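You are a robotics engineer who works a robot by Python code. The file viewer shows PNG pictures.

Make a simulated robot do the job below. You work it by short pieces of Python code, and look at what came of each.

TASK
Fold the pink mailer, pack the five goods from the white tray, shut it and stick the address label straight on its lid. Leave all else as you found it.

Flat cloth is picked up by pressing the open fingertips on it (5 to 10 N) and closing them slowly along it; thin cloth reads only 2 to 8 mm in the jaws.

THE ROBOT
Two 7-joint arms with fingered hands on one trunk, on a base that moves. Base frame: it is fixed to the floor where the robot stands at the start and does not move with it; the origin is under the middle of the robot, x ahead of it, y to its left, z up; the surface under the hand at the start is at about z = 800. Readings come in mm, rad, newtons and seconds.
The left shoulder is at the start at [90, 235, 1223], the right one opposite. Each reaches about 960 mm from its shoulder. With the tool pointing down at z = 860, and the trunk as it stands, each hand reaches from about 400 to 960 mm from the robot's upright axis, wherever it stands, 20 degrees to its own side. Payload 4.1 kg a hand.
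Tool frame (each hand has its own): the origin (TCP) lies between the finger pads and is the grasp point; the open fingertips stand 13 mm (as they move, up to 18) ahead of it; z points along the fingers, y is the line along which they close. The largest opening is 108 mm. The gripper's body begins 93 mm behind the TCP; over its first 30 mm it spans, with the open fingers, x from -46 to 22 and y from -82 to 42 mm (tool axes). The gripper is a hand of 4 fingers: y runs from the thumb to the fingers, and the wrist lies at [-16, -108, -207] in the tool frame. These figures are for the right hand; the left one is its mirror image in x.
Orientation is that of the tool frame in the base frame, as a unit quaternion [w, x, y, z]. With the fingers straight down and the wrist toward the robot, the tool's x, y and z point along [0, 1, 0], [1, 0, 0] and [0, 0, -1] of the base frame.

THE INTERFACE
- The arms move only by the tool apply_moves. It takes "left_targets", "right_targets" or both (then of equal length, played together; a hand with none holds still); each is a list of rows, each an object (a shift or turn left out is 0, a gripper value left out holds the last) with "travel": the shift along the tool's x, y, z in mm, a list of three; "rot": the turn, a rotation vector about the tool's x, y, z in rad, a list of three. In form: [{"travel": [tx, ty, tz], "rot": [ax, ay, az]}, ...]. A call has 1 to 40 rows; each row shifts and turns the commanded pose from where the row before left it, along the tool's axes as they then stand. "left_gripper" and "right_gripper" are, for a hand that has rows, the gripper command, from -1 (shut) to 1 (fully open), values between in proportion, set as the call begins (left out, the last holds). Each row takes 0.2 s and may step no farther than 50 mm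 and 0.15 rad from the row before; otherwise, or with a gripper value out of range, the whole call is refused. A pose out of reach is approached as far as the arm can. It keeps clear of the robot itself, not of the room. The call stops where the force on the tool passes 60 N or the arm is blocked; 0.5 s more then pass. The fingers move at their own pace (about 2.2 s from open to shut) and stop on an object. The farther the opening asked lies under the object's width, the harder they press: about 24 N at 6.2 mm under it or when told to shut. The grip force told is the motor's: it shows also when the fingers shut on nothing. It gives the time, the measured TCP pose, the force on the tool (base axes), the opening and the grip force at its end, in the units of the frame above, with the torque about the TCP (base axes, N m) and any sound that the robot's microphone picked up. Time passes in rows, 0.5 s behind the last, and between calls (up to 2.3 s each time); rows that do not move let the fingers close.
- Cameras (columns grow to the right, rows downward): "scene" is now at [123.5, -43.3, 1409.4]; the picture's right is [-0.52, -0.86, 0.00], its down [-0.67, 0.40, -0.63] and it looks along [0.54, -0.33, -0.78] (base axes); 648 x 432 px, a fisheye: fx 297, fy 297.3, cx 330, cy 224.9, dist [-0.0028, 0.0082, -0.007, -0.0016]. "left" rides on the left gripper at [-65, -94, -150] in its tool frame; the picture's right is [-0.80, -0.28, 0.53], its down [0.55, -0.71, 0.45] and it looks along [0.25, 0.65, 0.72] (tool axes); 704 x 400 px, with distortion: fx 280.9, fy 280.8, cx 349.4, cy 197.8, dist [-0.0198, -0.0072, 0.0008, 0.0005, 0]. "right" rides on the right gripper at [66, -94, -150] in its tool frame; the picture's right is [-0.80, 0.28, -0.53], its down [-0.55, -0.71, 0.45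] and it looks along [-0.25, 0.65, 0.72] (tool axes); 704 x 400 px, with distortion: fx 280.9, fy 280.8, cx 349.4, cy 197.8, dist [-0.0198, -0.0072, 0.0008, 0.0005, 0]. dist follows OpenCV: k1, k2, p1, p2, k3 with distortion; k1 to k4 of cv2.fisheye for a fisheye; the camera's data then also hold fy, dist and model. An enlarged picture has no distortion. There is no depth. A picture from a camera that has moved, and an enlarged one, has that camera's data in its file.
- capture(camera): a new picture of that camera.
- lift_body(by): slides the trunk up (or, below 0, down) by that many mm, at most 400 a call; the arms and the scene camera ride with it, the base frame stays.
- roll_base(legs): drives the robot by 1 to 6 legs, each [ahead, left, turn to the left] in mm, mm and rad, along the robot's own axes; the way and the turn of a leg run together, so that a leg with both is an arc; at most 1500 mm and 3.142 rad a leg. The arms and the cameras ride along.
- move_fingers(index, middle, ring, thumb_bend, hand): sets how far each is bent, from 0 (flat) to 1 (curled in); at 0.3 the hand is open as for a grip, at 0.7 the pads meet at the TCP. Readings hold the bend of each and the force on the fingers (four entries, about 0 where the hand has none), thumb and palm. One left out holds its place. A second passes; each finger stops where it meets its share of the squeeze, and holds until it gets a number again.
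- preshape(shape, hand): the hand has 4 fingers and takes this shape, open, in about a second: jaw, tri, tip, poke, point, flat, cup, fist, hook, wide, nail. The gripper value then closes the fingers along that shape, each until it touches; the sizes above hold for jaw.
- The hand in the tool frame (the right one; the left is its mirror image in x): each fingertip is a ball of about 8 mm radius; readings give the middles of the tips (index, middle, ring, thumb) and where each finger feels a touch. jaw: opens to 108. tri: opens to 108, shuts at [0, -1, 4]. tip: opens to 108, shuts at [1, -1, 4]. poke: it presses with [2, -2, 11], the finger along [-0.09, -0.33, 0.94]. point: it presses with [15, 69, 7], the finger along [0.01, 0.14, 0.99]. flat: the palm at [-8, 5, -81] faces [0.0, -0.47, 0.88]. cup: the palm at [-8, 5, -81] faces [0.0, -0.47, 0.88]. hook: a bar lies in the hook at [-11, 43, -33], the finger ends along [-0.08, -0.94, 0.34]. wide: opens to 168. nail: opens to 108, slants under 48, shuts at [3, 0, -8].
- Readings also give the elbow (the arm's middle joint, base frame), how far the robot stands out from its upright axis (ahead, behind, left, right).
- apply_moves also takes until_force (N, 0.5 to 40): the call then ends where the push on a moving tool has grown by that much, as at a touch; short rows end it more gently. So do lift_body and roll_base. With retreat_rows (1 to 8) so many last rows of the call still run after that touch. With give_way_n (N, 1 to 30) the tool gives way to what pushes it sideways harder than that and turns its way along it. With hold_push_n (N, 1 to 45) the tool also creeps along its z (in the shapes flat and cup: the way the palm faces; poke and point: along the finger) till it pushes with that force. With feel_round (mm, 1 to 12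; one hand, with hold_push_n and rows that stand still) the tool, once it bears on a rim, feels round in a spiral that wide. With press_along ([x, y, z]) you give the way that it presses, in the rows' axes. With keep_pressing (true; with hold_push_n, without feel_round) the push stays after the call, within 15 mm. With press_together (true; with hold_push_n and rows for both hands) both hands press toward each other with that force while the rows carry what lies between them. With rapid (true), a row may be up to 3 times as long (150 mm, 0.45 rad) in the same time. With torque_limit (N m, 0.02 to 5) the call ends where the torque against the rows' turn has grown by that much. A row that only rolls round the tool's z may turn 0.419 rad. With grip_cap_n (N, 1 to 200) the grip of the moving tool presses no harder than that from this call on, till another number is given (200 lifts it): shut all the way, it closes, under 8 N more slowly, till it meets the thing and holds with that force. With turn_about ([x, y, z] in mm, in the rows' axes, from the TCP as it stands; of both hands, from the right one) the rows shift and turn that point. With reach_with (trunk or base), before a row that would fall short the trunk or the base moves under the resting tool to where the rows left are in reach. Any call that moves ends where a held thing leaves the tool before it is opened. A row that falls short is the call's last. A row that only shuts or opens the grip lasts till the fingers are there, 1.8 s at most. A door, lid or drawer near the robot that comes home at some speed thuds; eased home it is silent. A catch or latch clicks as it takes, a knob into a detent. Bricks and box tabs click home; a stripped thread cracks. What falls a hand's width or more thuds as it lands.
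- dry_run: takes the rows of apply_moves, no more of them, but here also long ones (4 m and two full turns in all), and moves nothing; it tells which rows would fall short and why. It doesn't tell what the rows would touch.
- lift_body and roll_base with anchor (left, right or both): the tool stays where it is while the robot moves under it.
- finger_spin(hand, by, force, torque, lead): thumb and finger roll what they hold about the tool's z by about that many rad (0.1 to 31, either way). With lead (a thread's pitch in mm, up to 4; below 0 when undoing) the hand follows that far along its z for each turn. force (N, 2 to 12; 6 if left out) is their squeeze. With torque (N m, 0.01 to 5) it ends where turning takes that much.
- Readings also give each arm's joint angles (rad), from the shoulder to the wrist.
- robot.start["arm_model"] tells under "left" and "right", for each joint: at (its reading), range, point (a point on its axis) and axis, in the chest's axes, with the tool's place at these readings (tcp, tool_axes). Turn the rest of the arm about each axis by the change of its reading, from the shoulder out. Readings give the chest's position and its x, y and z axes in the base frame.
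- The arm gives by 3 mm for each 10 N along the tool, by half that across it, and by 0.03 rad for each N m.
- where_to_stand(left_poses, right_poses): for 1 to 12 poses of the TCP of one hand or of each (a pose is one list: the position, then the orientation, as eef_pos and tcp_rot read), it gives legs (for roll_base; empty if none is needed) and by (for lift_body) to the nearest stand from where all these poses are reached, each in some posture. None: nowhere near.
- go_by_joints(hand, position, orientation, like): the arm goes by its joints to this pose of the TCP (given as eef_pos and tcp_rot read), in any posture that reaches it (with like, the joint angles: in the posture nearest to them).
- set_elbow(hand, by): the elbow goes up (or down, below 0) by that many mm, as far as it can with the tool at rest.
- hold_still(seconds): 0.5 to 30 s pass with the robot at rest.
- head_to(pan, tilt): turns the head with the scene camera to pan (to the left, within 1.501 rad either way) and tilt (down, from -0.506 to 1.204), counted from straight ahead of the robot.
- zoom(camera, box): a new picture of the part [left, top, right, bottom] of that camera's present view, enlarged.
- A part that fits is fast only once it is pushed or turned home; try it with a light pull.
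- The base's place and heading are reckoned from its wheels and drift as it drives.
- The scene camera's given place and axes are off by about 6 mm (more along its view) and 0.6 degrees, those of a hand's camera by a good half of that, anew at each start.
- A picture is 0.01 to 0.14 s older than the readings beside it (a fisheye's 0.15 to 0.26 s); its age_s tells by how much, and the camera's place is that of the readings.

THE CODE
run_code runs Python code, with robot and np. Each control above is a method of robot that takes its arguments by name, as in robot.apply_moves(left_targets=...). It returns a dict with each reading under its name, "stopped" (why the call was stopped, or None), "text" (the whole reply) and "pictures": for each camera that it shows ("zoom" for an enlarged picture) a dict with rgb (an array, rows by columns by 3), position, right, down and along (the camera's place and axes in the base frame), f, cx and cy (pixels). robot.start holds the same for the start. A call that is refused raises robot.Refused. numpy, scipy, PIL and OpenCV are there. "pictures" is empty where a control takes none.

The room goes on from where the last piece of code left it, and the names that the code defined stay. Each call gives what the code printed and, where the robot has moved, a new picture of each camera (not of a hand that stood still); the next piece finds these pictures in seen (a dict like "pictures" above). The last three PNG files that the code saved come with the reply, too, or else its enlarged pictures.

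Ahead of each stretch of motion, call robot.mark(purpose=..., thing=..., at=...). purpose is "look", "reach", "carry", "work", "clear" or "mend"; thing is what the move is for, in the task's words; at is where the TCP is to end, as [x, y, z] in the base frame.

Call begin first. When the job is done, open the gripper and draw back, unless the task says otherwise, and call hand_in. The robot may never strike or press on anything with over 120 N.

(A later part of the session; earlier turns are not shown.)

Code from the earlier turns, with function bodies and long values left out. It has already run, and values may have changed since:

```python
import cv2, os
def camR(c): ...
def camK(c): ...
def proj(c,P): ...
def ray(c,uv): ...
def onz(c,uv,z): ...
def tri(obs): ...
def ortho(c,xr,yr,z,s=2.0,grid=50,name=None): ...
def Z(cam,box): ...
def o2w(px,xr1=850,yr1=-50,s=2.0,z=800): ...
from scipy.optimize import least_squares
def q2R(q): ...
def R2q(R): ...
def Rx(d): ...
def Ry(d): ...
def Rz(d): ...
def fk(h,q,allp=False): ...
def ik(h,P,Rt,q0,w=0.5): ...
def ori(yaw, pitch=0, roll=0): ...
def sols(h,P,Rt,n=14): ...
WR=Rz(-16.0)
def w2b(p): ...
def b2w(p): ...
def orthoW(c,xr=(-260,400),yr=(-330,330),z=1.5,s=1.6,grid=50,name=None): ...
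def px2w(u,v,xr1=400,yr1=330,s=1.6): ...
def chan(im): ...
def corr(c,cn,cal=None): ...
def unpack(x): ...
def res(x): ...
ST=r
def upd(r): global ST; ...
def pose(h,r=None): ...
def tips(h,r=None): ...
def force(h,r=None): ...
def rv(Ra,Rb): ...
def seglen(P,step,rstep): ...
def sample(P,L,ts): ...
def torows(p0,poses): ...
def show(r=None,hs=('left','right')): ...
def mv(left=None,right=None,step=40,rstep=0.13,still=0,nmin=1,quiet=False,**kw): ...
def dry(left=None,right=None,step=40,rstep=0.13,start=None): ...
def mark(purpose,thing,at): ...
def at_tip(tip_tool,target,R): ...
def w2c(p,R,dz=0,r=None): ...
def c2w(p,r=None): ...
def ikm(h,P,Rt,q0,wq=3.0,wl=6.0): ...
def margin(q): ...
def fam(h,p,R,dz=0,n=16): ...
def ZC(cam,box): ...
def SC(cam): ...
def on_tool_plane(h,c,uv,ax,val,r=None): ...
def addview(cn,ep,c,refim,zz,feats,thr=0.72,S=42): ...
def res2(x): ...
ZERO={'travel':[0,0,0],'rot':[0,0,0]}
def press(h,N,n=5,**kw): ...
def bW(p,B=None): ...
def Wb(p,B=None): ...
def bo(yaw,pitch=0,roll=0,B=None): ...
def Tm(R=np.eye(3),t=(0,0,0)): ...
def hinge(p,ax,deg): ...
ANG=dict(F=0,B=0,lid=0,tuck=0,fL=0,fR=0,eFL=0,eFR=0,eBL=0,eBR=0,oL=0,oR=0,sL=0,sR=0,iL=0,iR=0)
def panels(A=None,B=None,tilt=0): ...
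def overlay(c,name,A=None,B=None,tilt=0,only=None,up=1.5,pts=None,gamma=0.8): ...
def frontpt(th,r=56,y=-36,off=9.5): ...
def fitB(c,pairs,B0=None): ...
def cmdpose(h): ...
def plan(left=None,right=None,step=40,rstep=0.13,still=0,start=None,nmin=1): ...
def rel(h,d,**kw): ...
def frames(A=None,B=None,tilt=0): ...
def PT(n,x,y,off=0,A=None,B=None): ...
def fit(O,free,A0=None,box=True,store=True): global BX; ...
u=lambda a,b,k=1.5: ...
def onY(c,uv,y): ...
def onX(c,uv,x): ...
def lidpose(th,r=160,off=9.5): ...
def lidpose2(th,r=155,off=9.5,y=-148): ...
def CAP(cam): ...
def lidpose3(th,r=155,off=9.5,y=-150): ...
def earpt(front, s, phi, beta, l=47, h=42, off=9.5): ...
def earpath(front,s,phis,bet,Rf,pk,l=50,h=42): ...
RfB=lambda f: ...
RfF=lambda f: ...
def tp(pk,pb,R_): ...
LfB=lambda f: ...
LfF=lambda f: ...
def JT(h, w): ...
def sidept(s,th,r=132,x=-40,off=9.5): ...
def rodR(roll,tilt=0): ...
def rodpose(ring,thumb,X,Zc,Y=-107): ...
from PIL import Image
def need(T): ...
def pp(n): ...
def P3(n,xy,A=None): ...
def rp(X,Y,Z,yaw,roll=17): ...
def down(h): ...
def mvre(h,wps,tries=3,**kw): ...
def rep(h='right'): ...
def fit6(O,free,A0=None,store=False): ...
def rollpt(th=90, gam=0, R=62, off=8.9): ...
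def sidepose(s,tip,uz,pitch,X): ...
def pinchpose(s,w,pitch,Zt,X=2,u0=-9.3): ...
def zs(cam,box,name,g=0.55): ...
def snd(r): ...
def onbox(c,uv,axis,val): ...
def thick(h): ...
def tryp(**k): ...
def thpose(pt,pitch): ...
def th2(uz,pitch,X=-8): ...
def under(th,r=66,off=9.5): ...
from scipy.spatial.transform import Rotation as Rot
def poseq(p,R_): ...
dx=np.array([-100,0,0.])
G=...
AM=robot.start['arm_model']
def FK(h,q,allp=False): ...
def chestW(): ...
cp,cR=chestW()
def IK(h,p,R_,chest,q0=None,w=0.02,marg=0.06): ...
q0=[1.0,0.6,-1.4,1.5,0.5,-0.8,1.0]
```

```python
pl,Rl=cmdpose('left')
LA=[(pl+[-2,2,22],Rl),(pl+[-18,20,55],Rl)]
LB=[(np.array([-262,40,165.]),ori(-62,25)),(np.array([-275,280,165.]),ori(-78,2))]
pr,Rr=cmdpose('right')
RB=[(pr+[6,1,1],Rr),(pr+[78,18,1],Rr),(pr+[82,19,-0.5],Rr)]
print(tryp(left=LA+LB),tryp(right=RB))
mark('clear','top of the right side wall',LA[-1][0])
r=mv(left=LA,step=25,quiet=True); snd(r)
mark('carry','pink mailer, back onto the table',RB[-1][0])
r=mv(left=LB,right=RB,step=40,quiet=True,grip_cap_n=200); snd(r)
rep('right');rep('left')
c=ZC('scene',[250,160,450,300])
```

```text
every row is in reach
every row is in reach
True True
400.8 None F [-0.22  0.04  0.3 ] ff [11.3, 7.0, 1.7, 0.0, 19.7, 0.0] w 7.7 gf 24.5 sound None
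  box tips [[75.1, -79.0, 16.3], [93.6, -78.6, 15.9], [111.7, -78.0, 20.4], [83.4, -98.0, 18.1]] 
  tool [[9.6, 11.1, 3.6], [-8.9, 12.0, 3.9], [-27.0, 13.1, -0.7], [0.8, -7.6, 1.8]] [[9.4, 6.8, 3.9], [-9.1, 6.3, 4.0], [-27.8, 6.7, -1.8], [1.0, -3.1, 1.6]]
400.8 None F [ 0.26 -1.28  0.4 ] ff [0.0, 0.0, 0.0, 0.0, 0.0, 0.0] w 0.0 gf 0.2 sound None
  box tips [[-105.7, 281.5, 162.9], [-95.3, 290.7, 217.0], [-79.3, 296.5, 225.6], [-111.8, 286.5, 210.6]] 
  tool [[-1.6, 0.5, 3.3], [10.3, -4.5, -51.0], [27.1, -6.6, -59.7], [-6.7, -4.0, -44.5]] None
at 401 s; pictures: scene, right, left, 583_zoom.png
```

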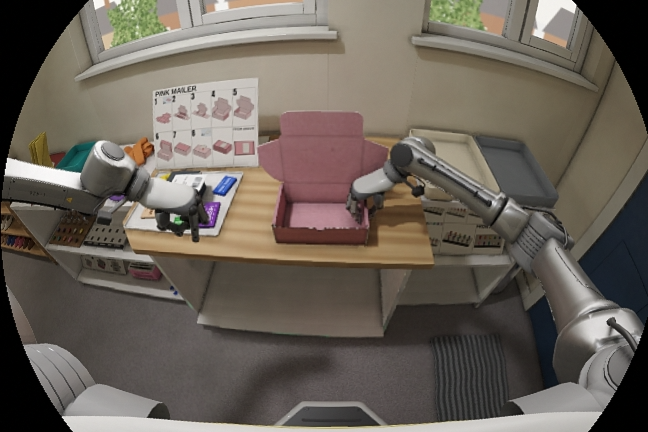

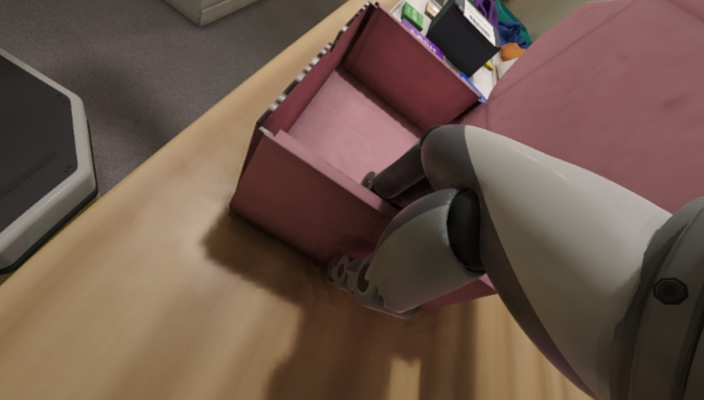

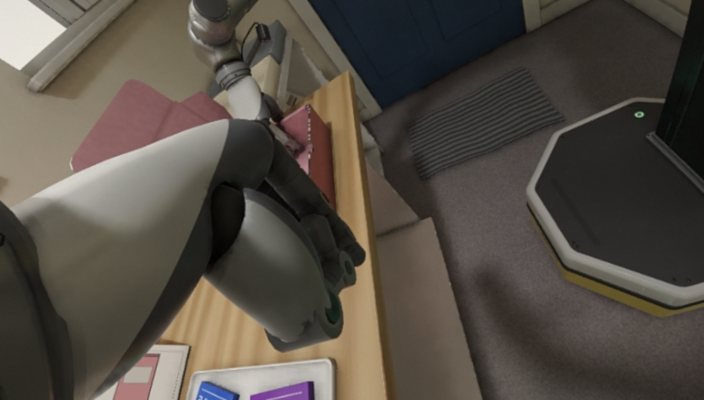

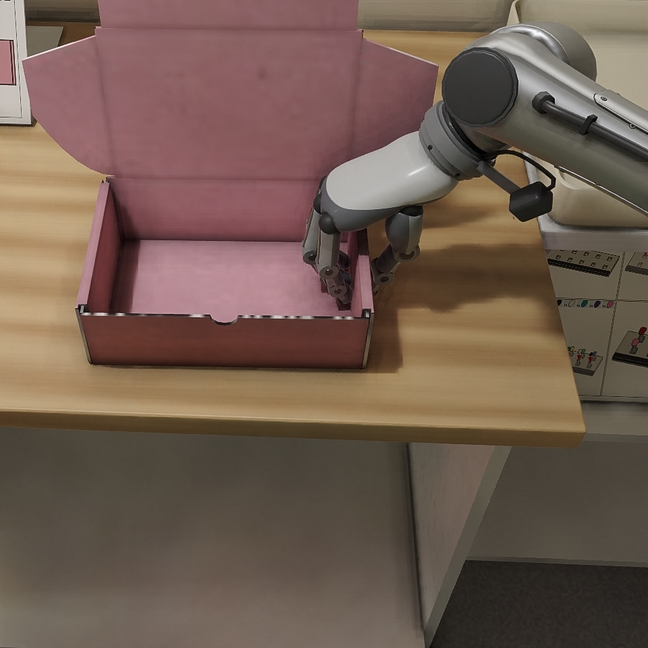

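```python
pr,Rr=cmdpose('right')
RB=[(pr+[0,0,95],Rr),(pr+[-60,-40,130],ori(80,10)),(np.array([-305,-235,175.]),ori(60,28))]
mark('clear','pink mailer',RB[-1][0])
if tryp(right=RB):
    a=plan(right=RB,step=40); a['right_targets']=[ZERO]*2+a['right_targets']
    r=upd(robot.apply_moves(**a,right_gripper=60/54-1)); snd(r); print(r['stopped'])
    mark('reach','goods on the white tray',np.array([-121,342,165.]))
    r=upd(robot.preshape(shape='jaw',hand='left'))
    r=upd(robot.roll_base(legs=[[154,62,0]])); print(r['stopped'],r['robot x, y, heading'])
print(chestW()[0],pose('left')[0],pose('right')[0])
c=ZC('scene',[90,170,270,310]); CT1=c
```

```text
every row is in reach
None
None [-89.9, -197.0, -0.279]
[-597.84   59.42  411.4 ] [-119.4   342.04  167.2 ] [-155.6  -174.24  174.8 ]
at 409 s; pictures: scene, right, left, 589_zoom.png
```

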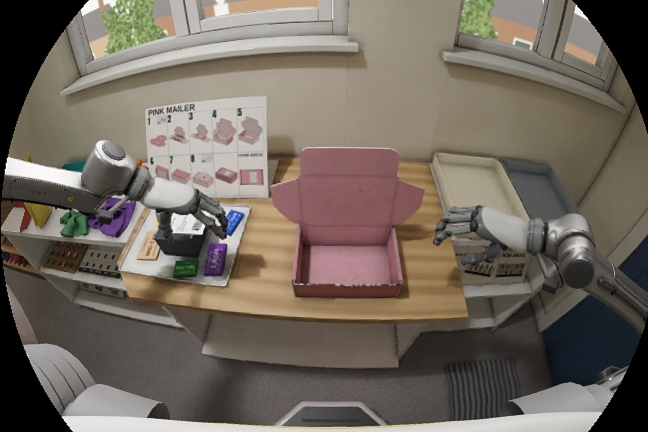

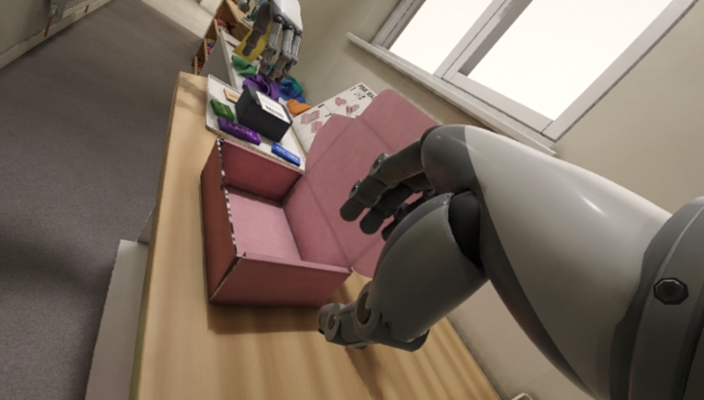

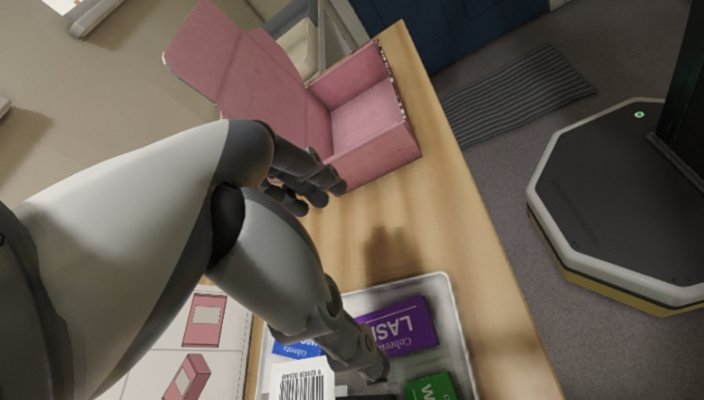

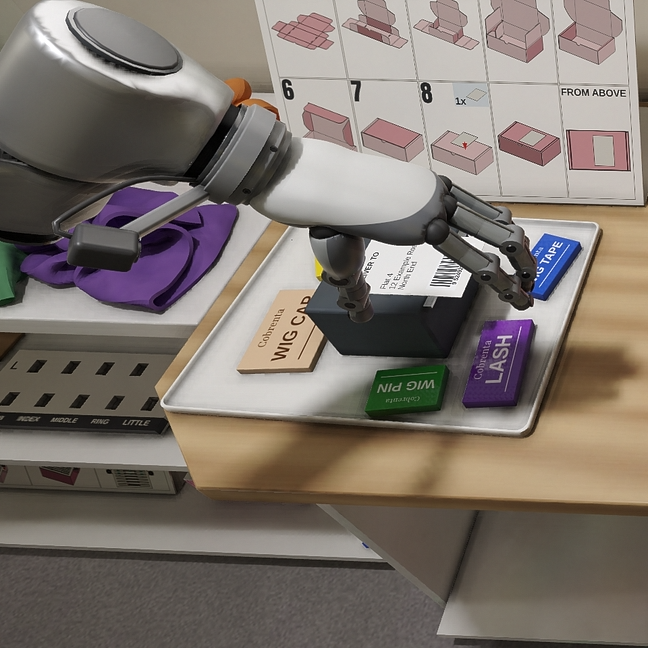

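```python
cs=ZC('scene',[160,215,250,290]); cl=ZC('left',[340,280,480,400]); cr=ZC('right',[200,80,320,170])
from PIL import ImageDraw
def sv(c,name,g=0.7,up=1.5):
    Image.fromarray(cv2.resize((255*(c['rgb']/255.)**g).astype(np.uint8),None,fx=up,fy=up,interpolation=cv2.INTER_CUBIC)).save(name)
sv(cs,'a.png');sv(cl,'b.png');sv(cr,'c.png')
```

```text
at 409 s; pictures: a.png, b.png, c.png
```

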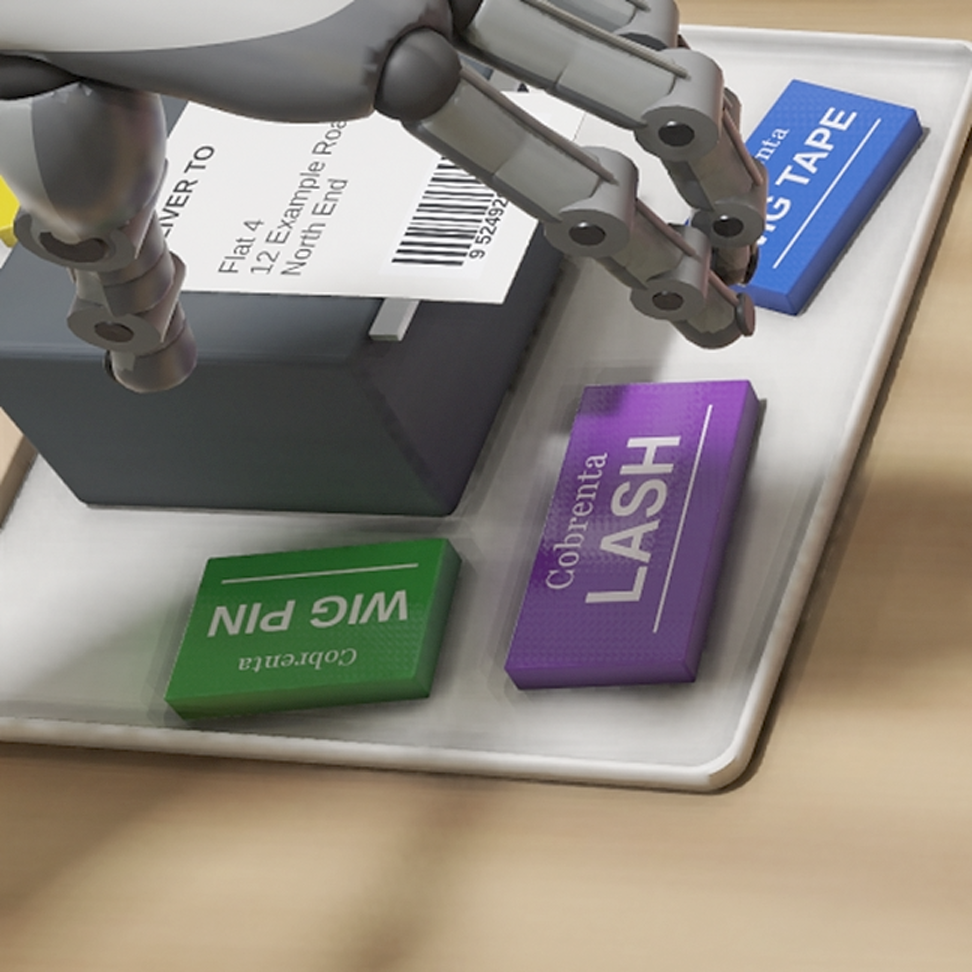

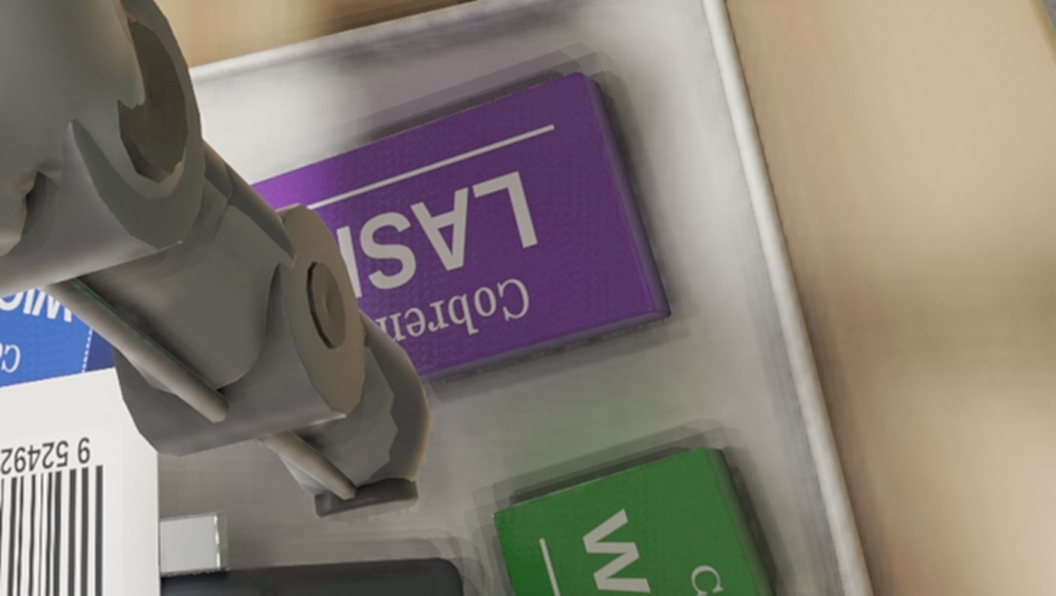

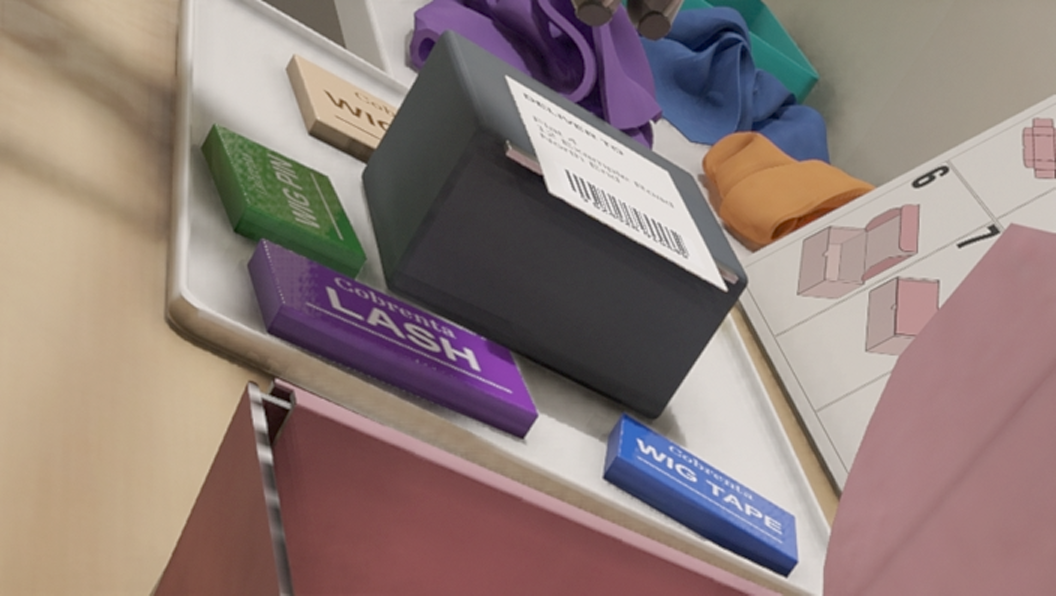

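```python
def T(*obs):
    X,e=tri([(c_,u(*p)) for c_,p in obs]); return b2w(X).round(1),e
pts={'LASH FR top':[(cs,(683,664)),(cl,(582,72)),(cr,(283,303))],
'LASH FL top':[(cs,(505,670)),(cl,(654,310)),(cr,(262,239))],
'LASH BR top':[(cs,(749,380)),(cr,(538,413))],
'LASH FR bot':[(cs,(696,682)),(cr,(268,331))],
'LASH BR bot':[(cs,(759,400)),(cr,(524,438))],
'LASH FL bot':[(cs,(519,689)),(cl,(669,316)),(cr,(249,267))],
'PIN FR top':[(cs,(415,677)),(cl,(706,447)),(cr,(248,206))],
'PIN BR top':[(cs,(445,538)),(cl,(495,515)),(cr,(365,258))],
'PIN FL top':[(cs,(164,699)),(cr,(214,124))],
'PIN BL top':[(cs,(208,559)),(cr,(327,177))],
'PIN FR bot':[(cs,(429,697)),(cr,(235,231))],
'TAPE FR top':[(cs,(785,293)),(cr,(617,457))],
'TAPE BR top':[(cs,(915,108)),(cr,(798,558))],
'TAPE BL top':[(cs,(793,79)),(cr,(795,517))],
'TAPE FR bot':[(cs,(795,314)),(cr,(604,478))],
'label FR':[(cs,(503,303)),(cr,(549,192))],
'label BR':[(cs,(589,103)),(cr,(727,291))],
'disp FR bot':[(cs,(452,514)),(cr,(388,288))],
'disp FL bot':[(cs,(82,503)),(cr,(363,175))],
'bar F':[(cs,(398,335)),(cl,(219,514)),(cr,(507,148))]}
for k,o in pts.items(): print(k,*T(*o))
```

```text
LASH FR top [-114.   331.1   15. ] [1.2, 0.6, 0.7]
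LASH FL top [-115.6  378.5   14.2] [0.9, 0.6, 0.4]
LASH BR top [-19.7 335.4  15.1] [0.2, 0.2]
LASH FR bot [-114.   330.5    4.3] [0.6, 0.6]
LASH BR bot [-18.7 335.8   3.7] [0.1, 0.1]
LASH FL bot [-114.9  378.6    2.9] [0.9, 0.6, 0.3]
PIN FR top [-118.2  401.9   14.2] [0.6, 0.3, 0.3]
PIN BR top [-74.  407.4  14. ] [0.6, 0.7, 0.3]
PIN FL top [-124.6  467.2   13.4] [0.4, 0.4]
PIN BL top [-80.5 472.2  13.2] [0.1, 0.1]
PIN FR bot [-118.2  402.2    3.5] [0.5, 0.5]
TAPE FR top [ 14.5 333.2  12.9] [0.1, 0.1]
TAPE BR top [ 88.4 307.7  15.7] [0.2, 0.2]
TAPE BL top [103.8 350.8  13.4] [0.0, 0.0]
TAPE FR bot [ 14.4 332.8   3.1] [0.1, 0.1]
label FR [-40.6 379.7  77.2] [0.2, 0.2]
label BR [ 35.7 377.7  76.3] [1.3, 1.3]
disp FR bot [-59.7 414.    4.3] [0.1, 0.1]
disp FL bot [-55.  521.9   4. ] [0.5, 0.5]
bar F [-51.7 404.1  77.5] [0.3, 0.7, 0.4]
at 409 s; pictures: none, as the robot has not moved
```

```python
L=[(np.array([-40,455,160.]),ori(-72,1)),(np.array([62,556,125.]),ori(-66,1))]
mark('reach','hair net (yellow)',np.array([84,565,17.]))
if tryp(left=L+[(np.array([84,565,17.]),ori(-66,1))]):
    r=mv(left=L,step=40,left_gripper=74/54-1)
cl=ZC('left',[270,250,470,400]); sv(cl,'b.png')
cs=ZC('scene',[125,195,235,285]); sv(cs,'a.png')
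```

```text
every row is in reach
t 411.0 stopped: None
  left p [ 64.32 558.25 125.  ] z [ 0.01 -0.02 -1.  ] y [ 0.4  -0.91  0.02] F [-0.59 -0.48  0.3 ] w 73.7 gf 0.1 ff [0.0, 0.1, 0.0, 0.0, 0.0, 0.0]
     tips [[74.1, 514.2, 121.6], [92.5, 521.2, 122.3], [107.0, 528.6, 126.0], [50.5, 600.2, 121.3]] q [1.351, 1.267, -2.072, 0.955, -0.108, 1.058, 1.283] elb [-278.  595.  454.]
  * left joints allow a turn about the tool's z of [0.524, -1.047]
at 411 s; pictures: scene, left, b.png, a.png
```

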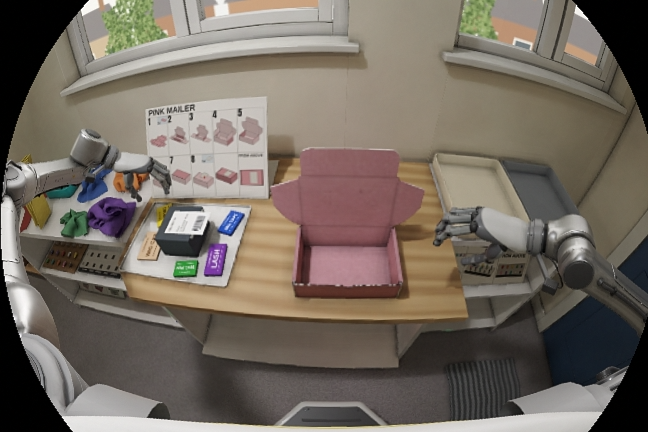

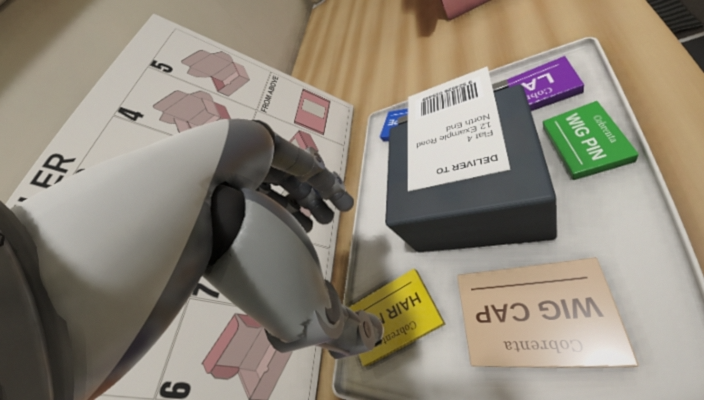

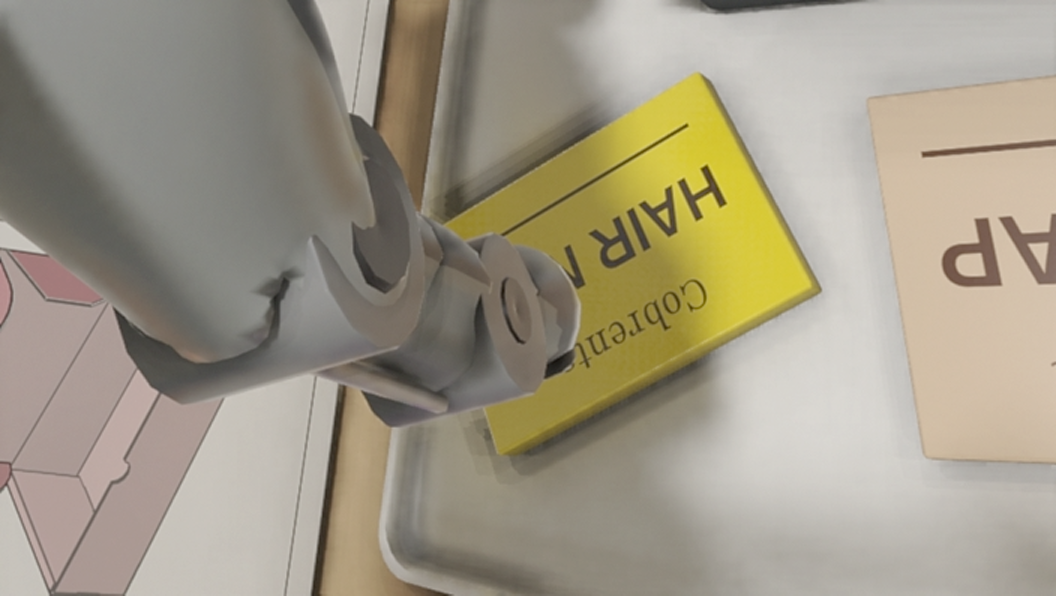

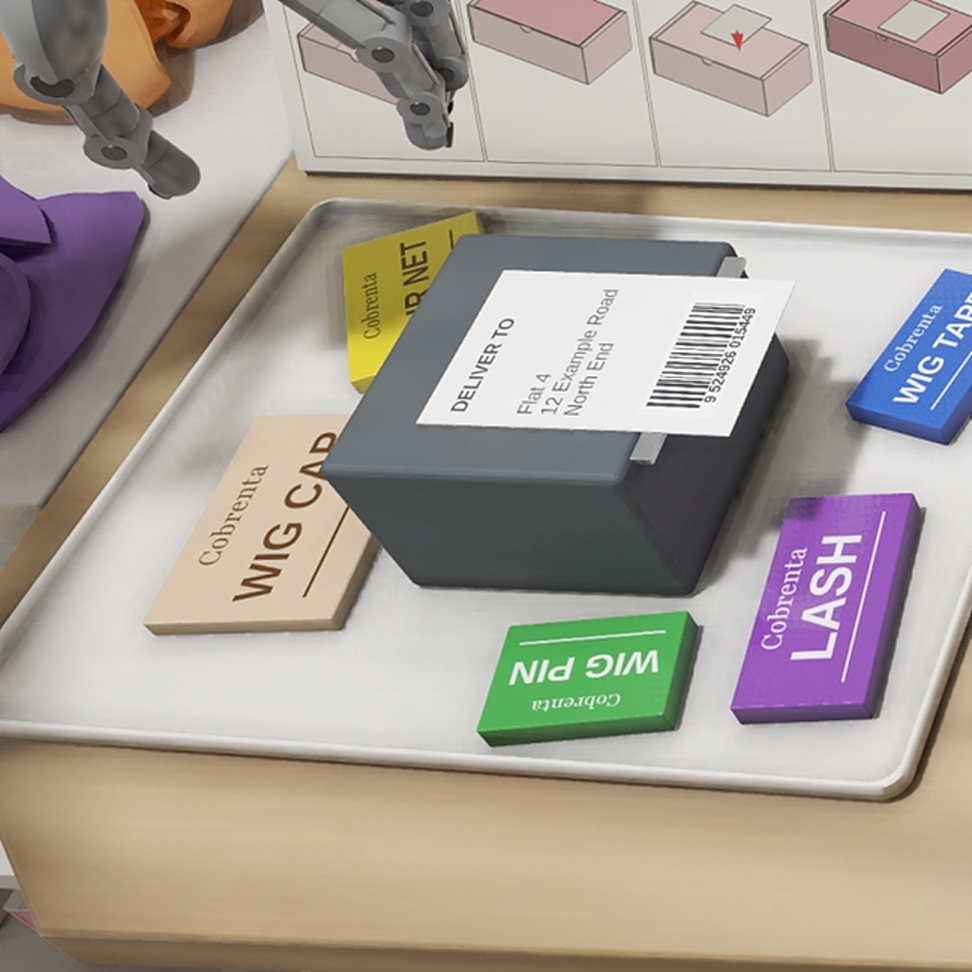

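```python
def Z0(c_,p,z): return b2w(onz(c_,u(*p),800+z)[0]).round(1)
print('NET BL',*T((cs,(342,248)),(cl,(497,450))),' FL',*T((cs,(349,381)),(cl,(809,286))))
for n,p in dict(FR=(698,71),FL=(809,286),BL=(497,450)).items(): print('NET',n,Z0(cl,p,11))
print('NET BR',Z0(cs,(474,211),11),'FL bot',Z0(cl,(822,291),3.5))
print('CAP BL',*T((cs,(256,417)),(cl,(924,457))))
for n,p in dict(FL=(144,624),FR=(331,620),BL=(256,417)).items(): print('CAP',n,Z0(cs,p,11))
print('CAP BR',Z0(cl,(868,99),11),'BL',Z0(cl,(924,457),11),'FR bot',Z0(cs,(342,630),3.5))
CS2=cs
cl2=ZC('left',[380,50,580,260]); sv(cl2,'b.png')
cb=ZC('scene',[262,135,432,305]); sv(cb,'a.png')
```

```text
NET BL [116.4 619.   13.6] [0.0, 0.0]  FL [ 40.4 583.8  12.7] [0.1, 0.1]
NET FR [ 63.8 533.9  11. ]
NET FL [ 40.9 583.5  11. ]
NET BL [117.9 619.   11. ]
NET BR [142. 572.  11.] FL bot [ 40.4 583.6   3.5]
CAP BL [ 21.5 614.1  12. ] [0.1, 0.1]
CAP FL [-77.6 610.9  11. ]
CAP FR [-75.9 541.6  11. ]
CAP BL [ 22.5 615.   11. ]
CAP BR [ 23.7 544.4  11. ] BL [ 21.6 614.2  11. ] FR bot [-75.5 541.4   3.5]
at 411 s; pictures: b.png, a.png
```

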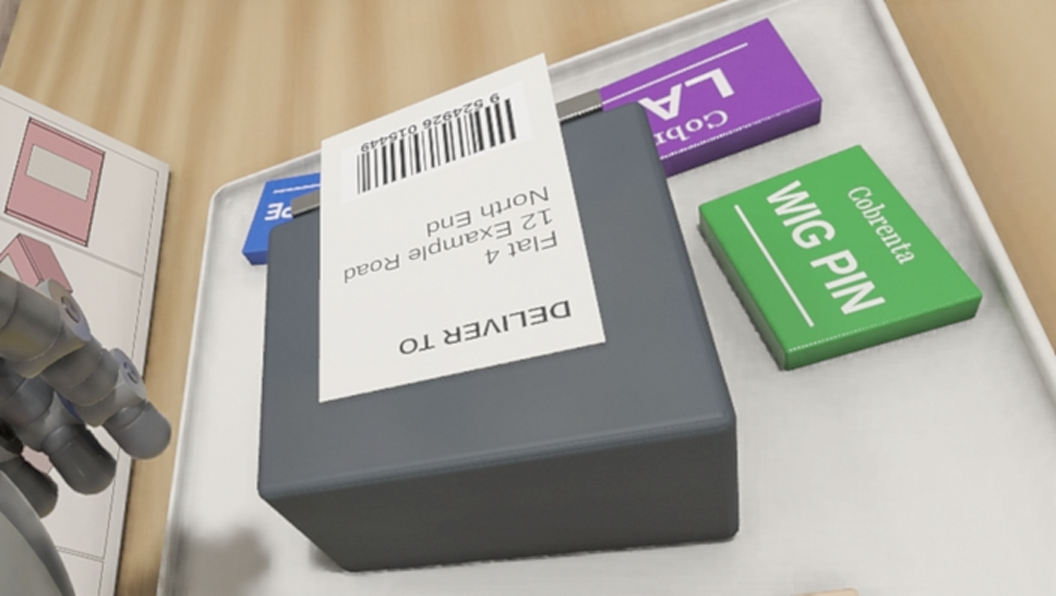

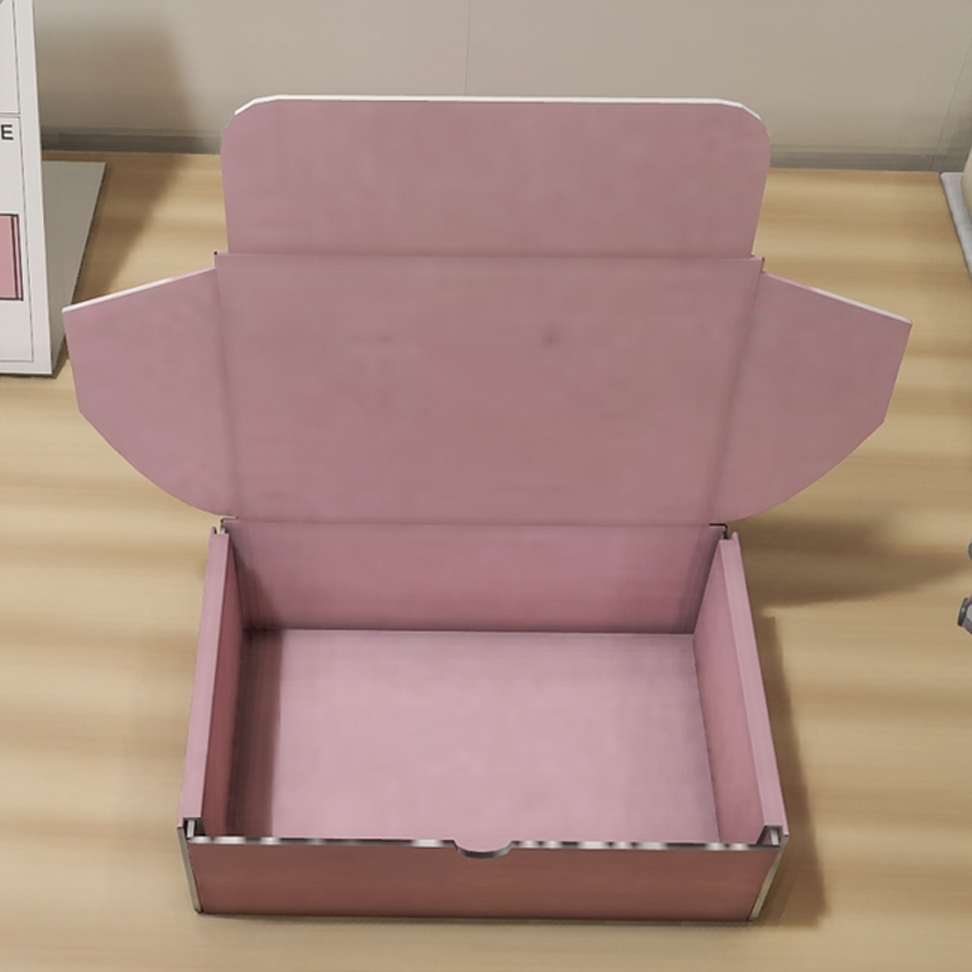

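```python
LAB={}
for n,a,b in [('FR',(729,436),(543,53)),('FL',(415,422),(605,342)),('BL',(503,270),(319,402)),('BR',(796,281),(322,141))]:
    LAB[n]=T((CS2,a),(cl2,b)); print(n,LAB[n])
print('disp BL top',T((CS2,(462,235)),(cl2,(259,490))),'FL top',T((CS2,(324,467)),(cl2,(733,417))),'BLbot',Z0(cl2,(345,570),3.5),'FLbot',Z0(cl2,(738,537),3.5))
BX=[-88,22,-1.]
ANG.update(oR=90,sR=90,iR=90,eFR=90,eBR=90,fR=0)
O=[(cb,'base',(-74.5,115),u(197,911)),(cb,'base',(-74.5,-115),u(755,920)),(cb,'lid',(291.5,104),u(217,254)),(cb,'lid',(291.5,-104),u(762,259)),
   (cb,'B',(148,112),u(222,521)),(cb,'B',(148,-112),u(726,525)),(cb,'F',(-147,112),u(188,840)),(cb,'F',(-147,-112),u(781,848)),(cb,'base',(74.5,105.5),u(243,629)),(cb,'base',(74.5,-105.5),u(693,634))]
fit(O,['F','B','lid'])
overlay(cb,'ov.png')
for p in [(235,516),(205,513),(160,490),(120,455),(81,414),(63,309),(217,266),(736,519),(790,497),(883,422),(911,322),(762,272)]:
    print(p,onbox(cb,u(*p),0,P3('lid',(220,0))[0]).round(1))
```

```text
FR (array([-41.4, 379. ,  78.4]), [0.1, 0.1])
FL (array([-36.4, 493.7,  79.8]), [0.3, 0.3])
BL (array([ 39.7, 490.3,  79.9]), [0.0, 0.0])
BR (array([ 34.7, 375.8,  78.7]), [0.1, 0.1])
disp BL top (array([ 60.4, 515. ,  78.3]), [0.1, 0.1]) FL top (array([-55.9, 519.6,  77.8]), [0.8, 0.8]) BLbot [ 62.7 514.8   3.5] FLbot [-56.3 520.9   3.5]
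{'F': 85.1, 'B': 84.7, 'lid': -0.1} box [-90.6  24.3  -0.8] res [2.2 2.4 1.3 1.3 1.4 1.1 1.5 1.8 2.9 2.7]
(235, 516) [ 88.2 108.5  68.9]
(205, 513) [ 88.2 122.   70.8]
(160, 490) [ 88.2 140.8  86.2]
(120, 455) [ 88.2 155.9 109. ]
(81, 414) [ 88.2 169.2 134.3]
(63, 309) [ 88.2 167.7 193.7]
(217, 266) [ 88.2 104.8 216.5]
(736, 519) [  88.2 -119.1   70.5]
(790, 497) [  88.2 -140.5   86. ]
(883, 422) [  88.2 -170.4  134.4]
(911, 322) [  88.2 -167.9  191.1]
(762, 272) [  88.2 -104.6  216. ]
at 411 s; pictures: ov.png
```

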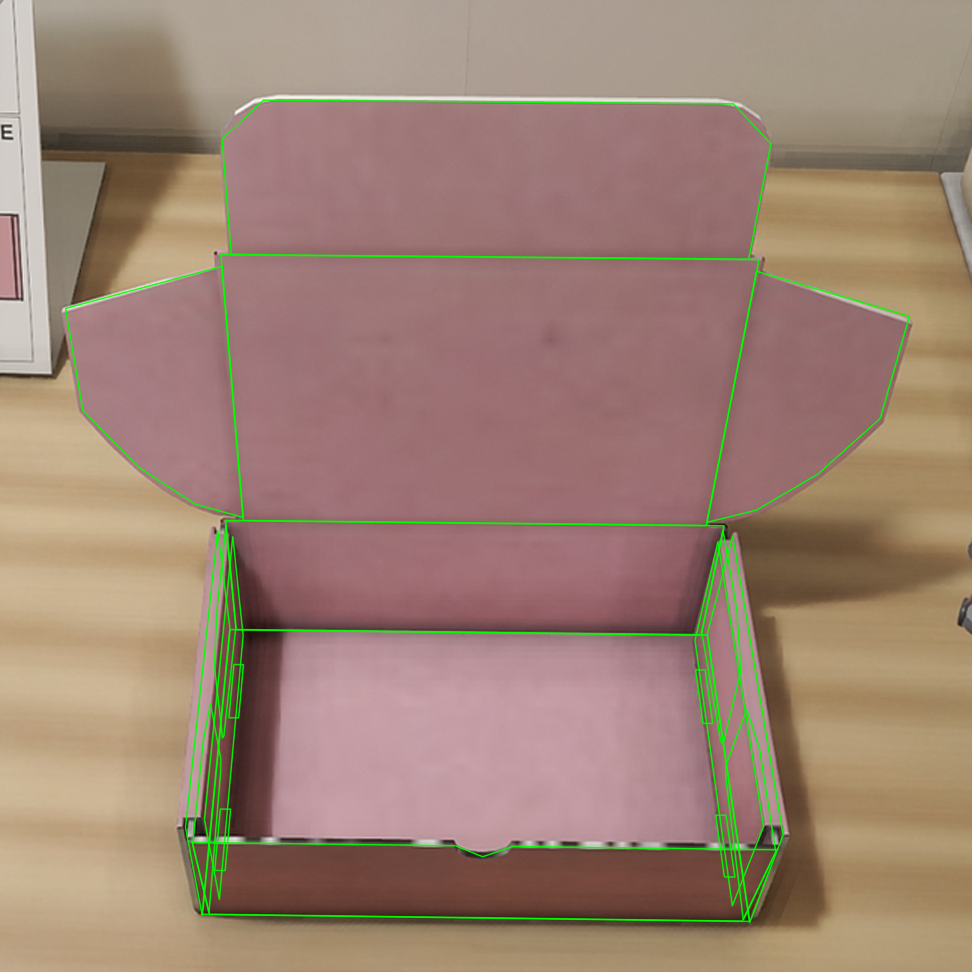

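```python
pN=np.array([85.0,574.3,15.4]); RN=ori(-65.2,1.2)
L=[(pN+[-5,-3,60],RN),(pN+[0,0,22],RN)]
if tryp(left=L+[(pN,RN)]):
    mark('reach','hair net (yellow)',pN)
    r=mv(left=L,step=35,left_gripper=68/54-1,quiet=True)
    print(pose('left')[0],tips('left').round(1).tolist())
    r=mv(left=[(pN-[0,0,1.5],RN)],step=8,until_force=2.5)
cl=ZC('left',[250,150,470,330]); sv(cl,'b.png')
```

```text
every row is in reach
[ 83.74 572.87  37.  ] [[93.9, 531.2, 33.7], [110.5, 539.0, 33.0], [125.2, 546.6, 37.8], [70.2, 612.6, 33.8]]
t 413.9 stopped: stopped in row 3 (left hand): the force on the tool changed by as much as was asked; the commanded pose now lies on the row's line, as far along as the tool got
  left p [ 84.01 574.82  17.1 ] z [ 0.01 -0.02 -1.  ] y [ 0.42 -0.91  0.02] F [0.33 0.3  1.4 ] w 68.7 gf 0.1 ff [0.1, 0.0, 0.1, 0.0, 0.8, 0.0]
     tips [[94.2, 533.2, 13.8], [110.9, 541.0, 13.1], [125.5, 548.6, 17.9], [70.4, 614.5, 13.9]] q [1.093, 1.002, -2.039, 0.506, 0.056, 1.178, 1.152] elb [-241.  555.  343.]
  * left_touch [None, None, None, [1.4, -47.1, 12.1]]
  * left joints allow a turn about the tool's z of [0.0, -3.491]
  * stopped in row 3 (left hand) the force on the tool changed by as much as was asked; the commanded pose now lies on the row's line, as far along as the tool got
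at 414 s; pictures: scene, left, b.png
```

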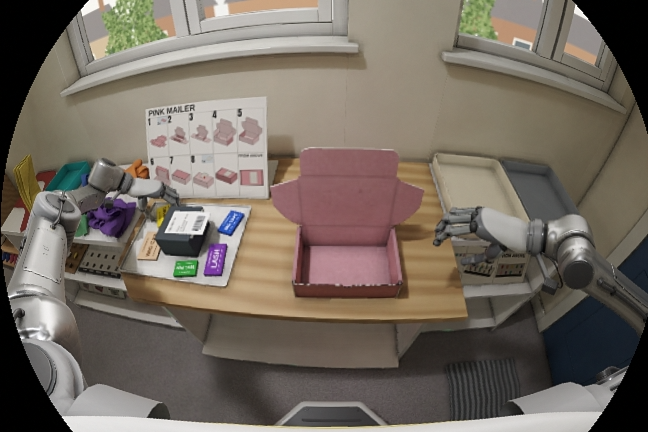

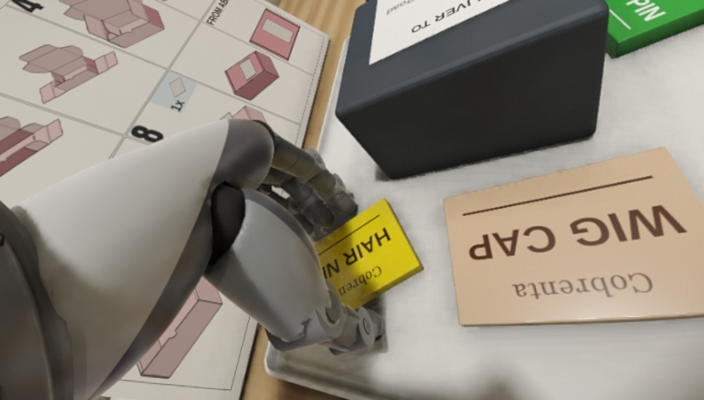

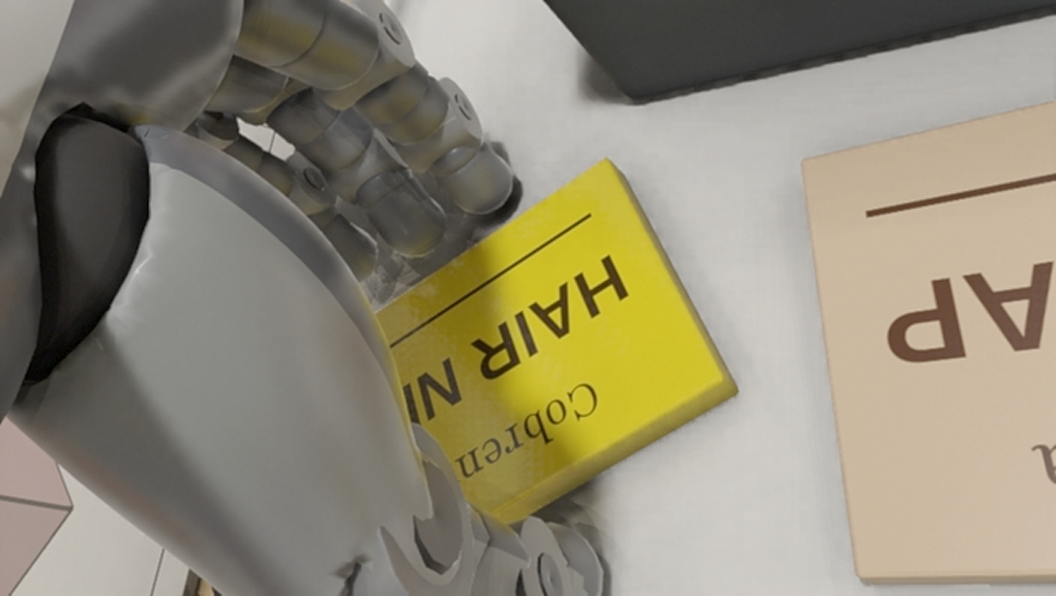

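```python
r=upd(robot.apply_moves(left_targets=[ZERO]*3,left_gripper=-1,grip_cap_n=9,hold_push_n=3)); rep('left')
p,R_=cmdpose('left'); print(p)
mark('carry','hair net (yellow), into the mailer',bW((2,0,17)))
r=mv(left=[(p+[0,0,12],R_),(p+[-4,0,40],R_)],step=12); rep('left')
cl=ZC('left',[250,150,470,330]); sv(cl,'b.png')
```

```text
416.1 None F [-1.03 -0.4   2.7 ] ff [4.8, 2.7, 1.7, 0.0, 9.6, 0.0] w 48.9 gf 9.4 sound None
  box tips [[174.3, 519.8, 13.5], [188.7, 528.1, 13.3], [203.4, 538.5, 17.1], [154.6, 584.7, 13.0]] 
  tool [[-7.5, 31.8, 3.9], [9.0, 30.6, 4.1], [26.8, 27.7, 0.2], [2.8, -35.2, 3.2]] [[-7.7, 24.8, 4.8], [10.5, 24.6, 5.3], [27.1, 24.7, 4.7], [2.8, -30.3, 4.3]]
[ 84.99 573.66  15.67]
t 417.4 stopped: None
  left p [ 79.47 573.63  56.3 ] z [ 0.01 -0.02 -1.  ] y [ 0.42 -0.91  0.02] F [-0.49 -0.45  0.6 ] w 48.6 gf 8.8 ff [4.9, 2.6, 0.4, 0.0, 8.1, 0.0]
     tips [[83.6, 542.2, 53.5], [100.5, 549.6, 52.7], [114.5, 560.1, 57.0], [67.2, 606.7, 52.5]] q [1.176, 1.114, -2.019, 0.686, -0.021, 1.124, 1.199] elb [-253.  578.  386.]
  * left_touch [[-9.0, 26.1, 5.3], [9.6, 26.0, 6.8], [27.7, 25.7, 7.3], [2.4, -29.5, 3.7]]
  * left joints allow a turn about the tool's z of [0.175, -3.665]
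417.4 None F [-0.49 -0.45  0.6 ] ff [4.9, 2.6, 0.4, 0.0, 8.1, 0.0] w 48.6 gf 8.8 sound None
  box tips [[166.6, 520.4, 53.5], [183.4, 528.0, 52.7], [197.2, 538.8, 57.0], [149.3, 584.7, 52.5]] 
  tool [[-9.4, 30.2, 3.4], [9.0, 30.6, 4.1], [26.1, 27.0, -0.3], [2.8, -35.2, 3.2]] [[-9.0, 26.1, 5.3], [9.6, 26.0, 6.8], [27.7, 25.7, 7.3], [2.4, -29.5, 3.7]]
at 417 s; pictures: scene, left, b.png
```

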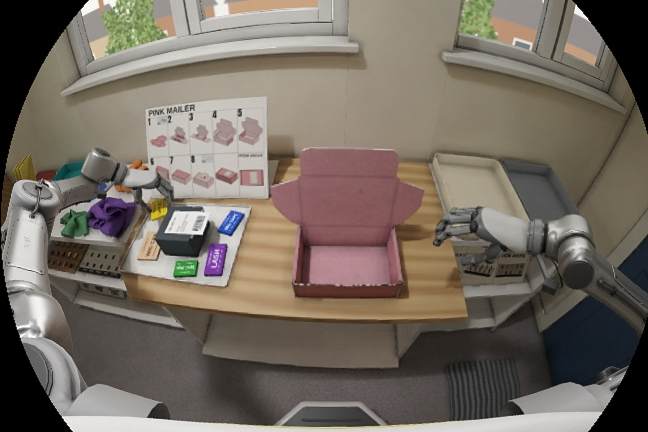

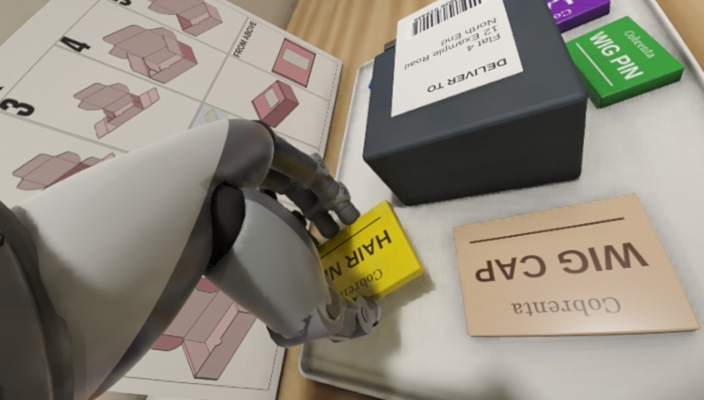

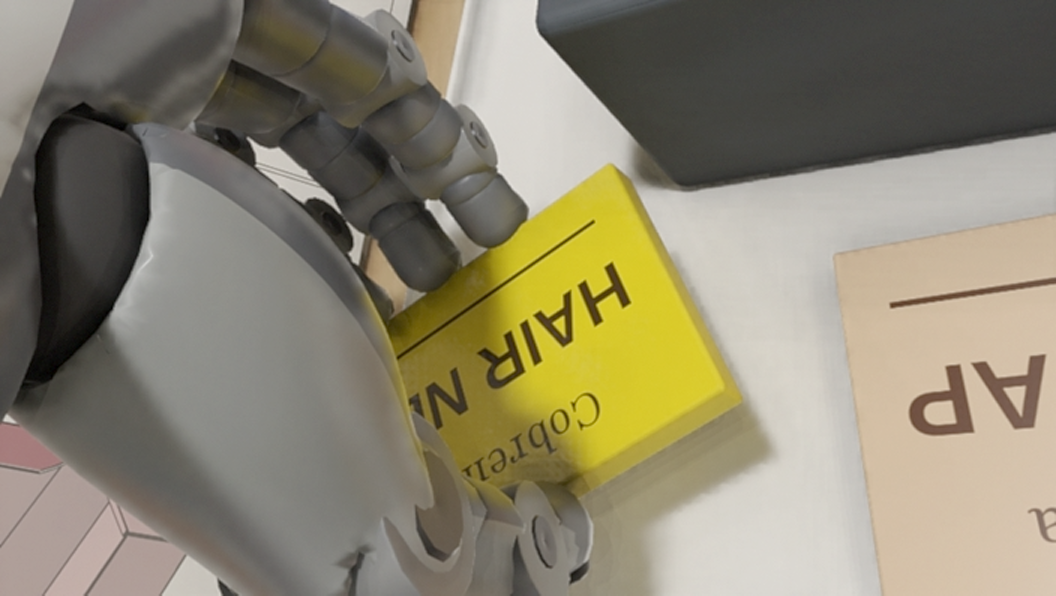

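```python
RB_=bo(-88,1.2)
L=[(np.array([72,572,108.]),RN),(np.array([30,535,130.]),ori(-68,1.2)),(np.array([-85,330,128.]),ori(-78,1.2)),(bW((-5,110,118)),bo(-85,1.2)),(bW((-2,20,108)),RB_),(bW((0,0,80)),RB_),(bW((0,0,24)),RB_)]
if tryp(left=L):
    r=mv(left=L,step=32); snd(r); rep('left')
cl=ZC('left',[250,150,470,330]); sv(cl,'b.png')
```

```text
every row is in reach
t 423.3 stopped: None
  left p [-87.51  21.83  22.4 ] z [ 0.   -0.02 -1.  ] y [ 0.02 -1.    0.02] F [-0.08  0.29 -0.2 ] w 48.3 gf 9.4 ff [3.9, 2.2, 1.2, 0.1, 7.4, 0.0]
     tips [[-96.3, -8.6, 19.6], [-77.9, -8.7, 19.0], [-59.8, -3.5, 23.2], [-85.3, 57.0, 18.4]] q [1.548, 0.623, -2.135, 1.695, -0.463, 0.126, 1.854] elb [-140.  392.  440.]
  * left_touch [[-9.2, 24.9, 5.9], [10.3, 24.7, 7.0], [29.2, 25.5, 8.5], [3.0, -28.6, 5.0]]
  * left joints allow a turn about the tool's z of [6.283, -2.618]
423.3 None F [-0.08  0.29 -0.2 ] ff [3.9, 2.2, 1.2, 0.1, 7.4, 0.0] w 48.3 gf 9.4 sound None
  box tips [[-5.3, -33.0, 19.6], [13.1, -32.8, 19.0], [31.1, -27.3, 23.2], [4.7, 32.8, 18.4]] 
  tool [[-9.4, 30.2, 3.4], [9.0, 30.6, 4.1], [27.2, 25.8, -0.2], [2.8, -35.2, 3.2]] [[-9.2, 24.9, 5.9], [10.3, 24.7, 7.0], [29.2, 25.5, 8.5], [3.0, -28.6, 5.0]]
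at 423 s; pictures: scene, left, b.png
```

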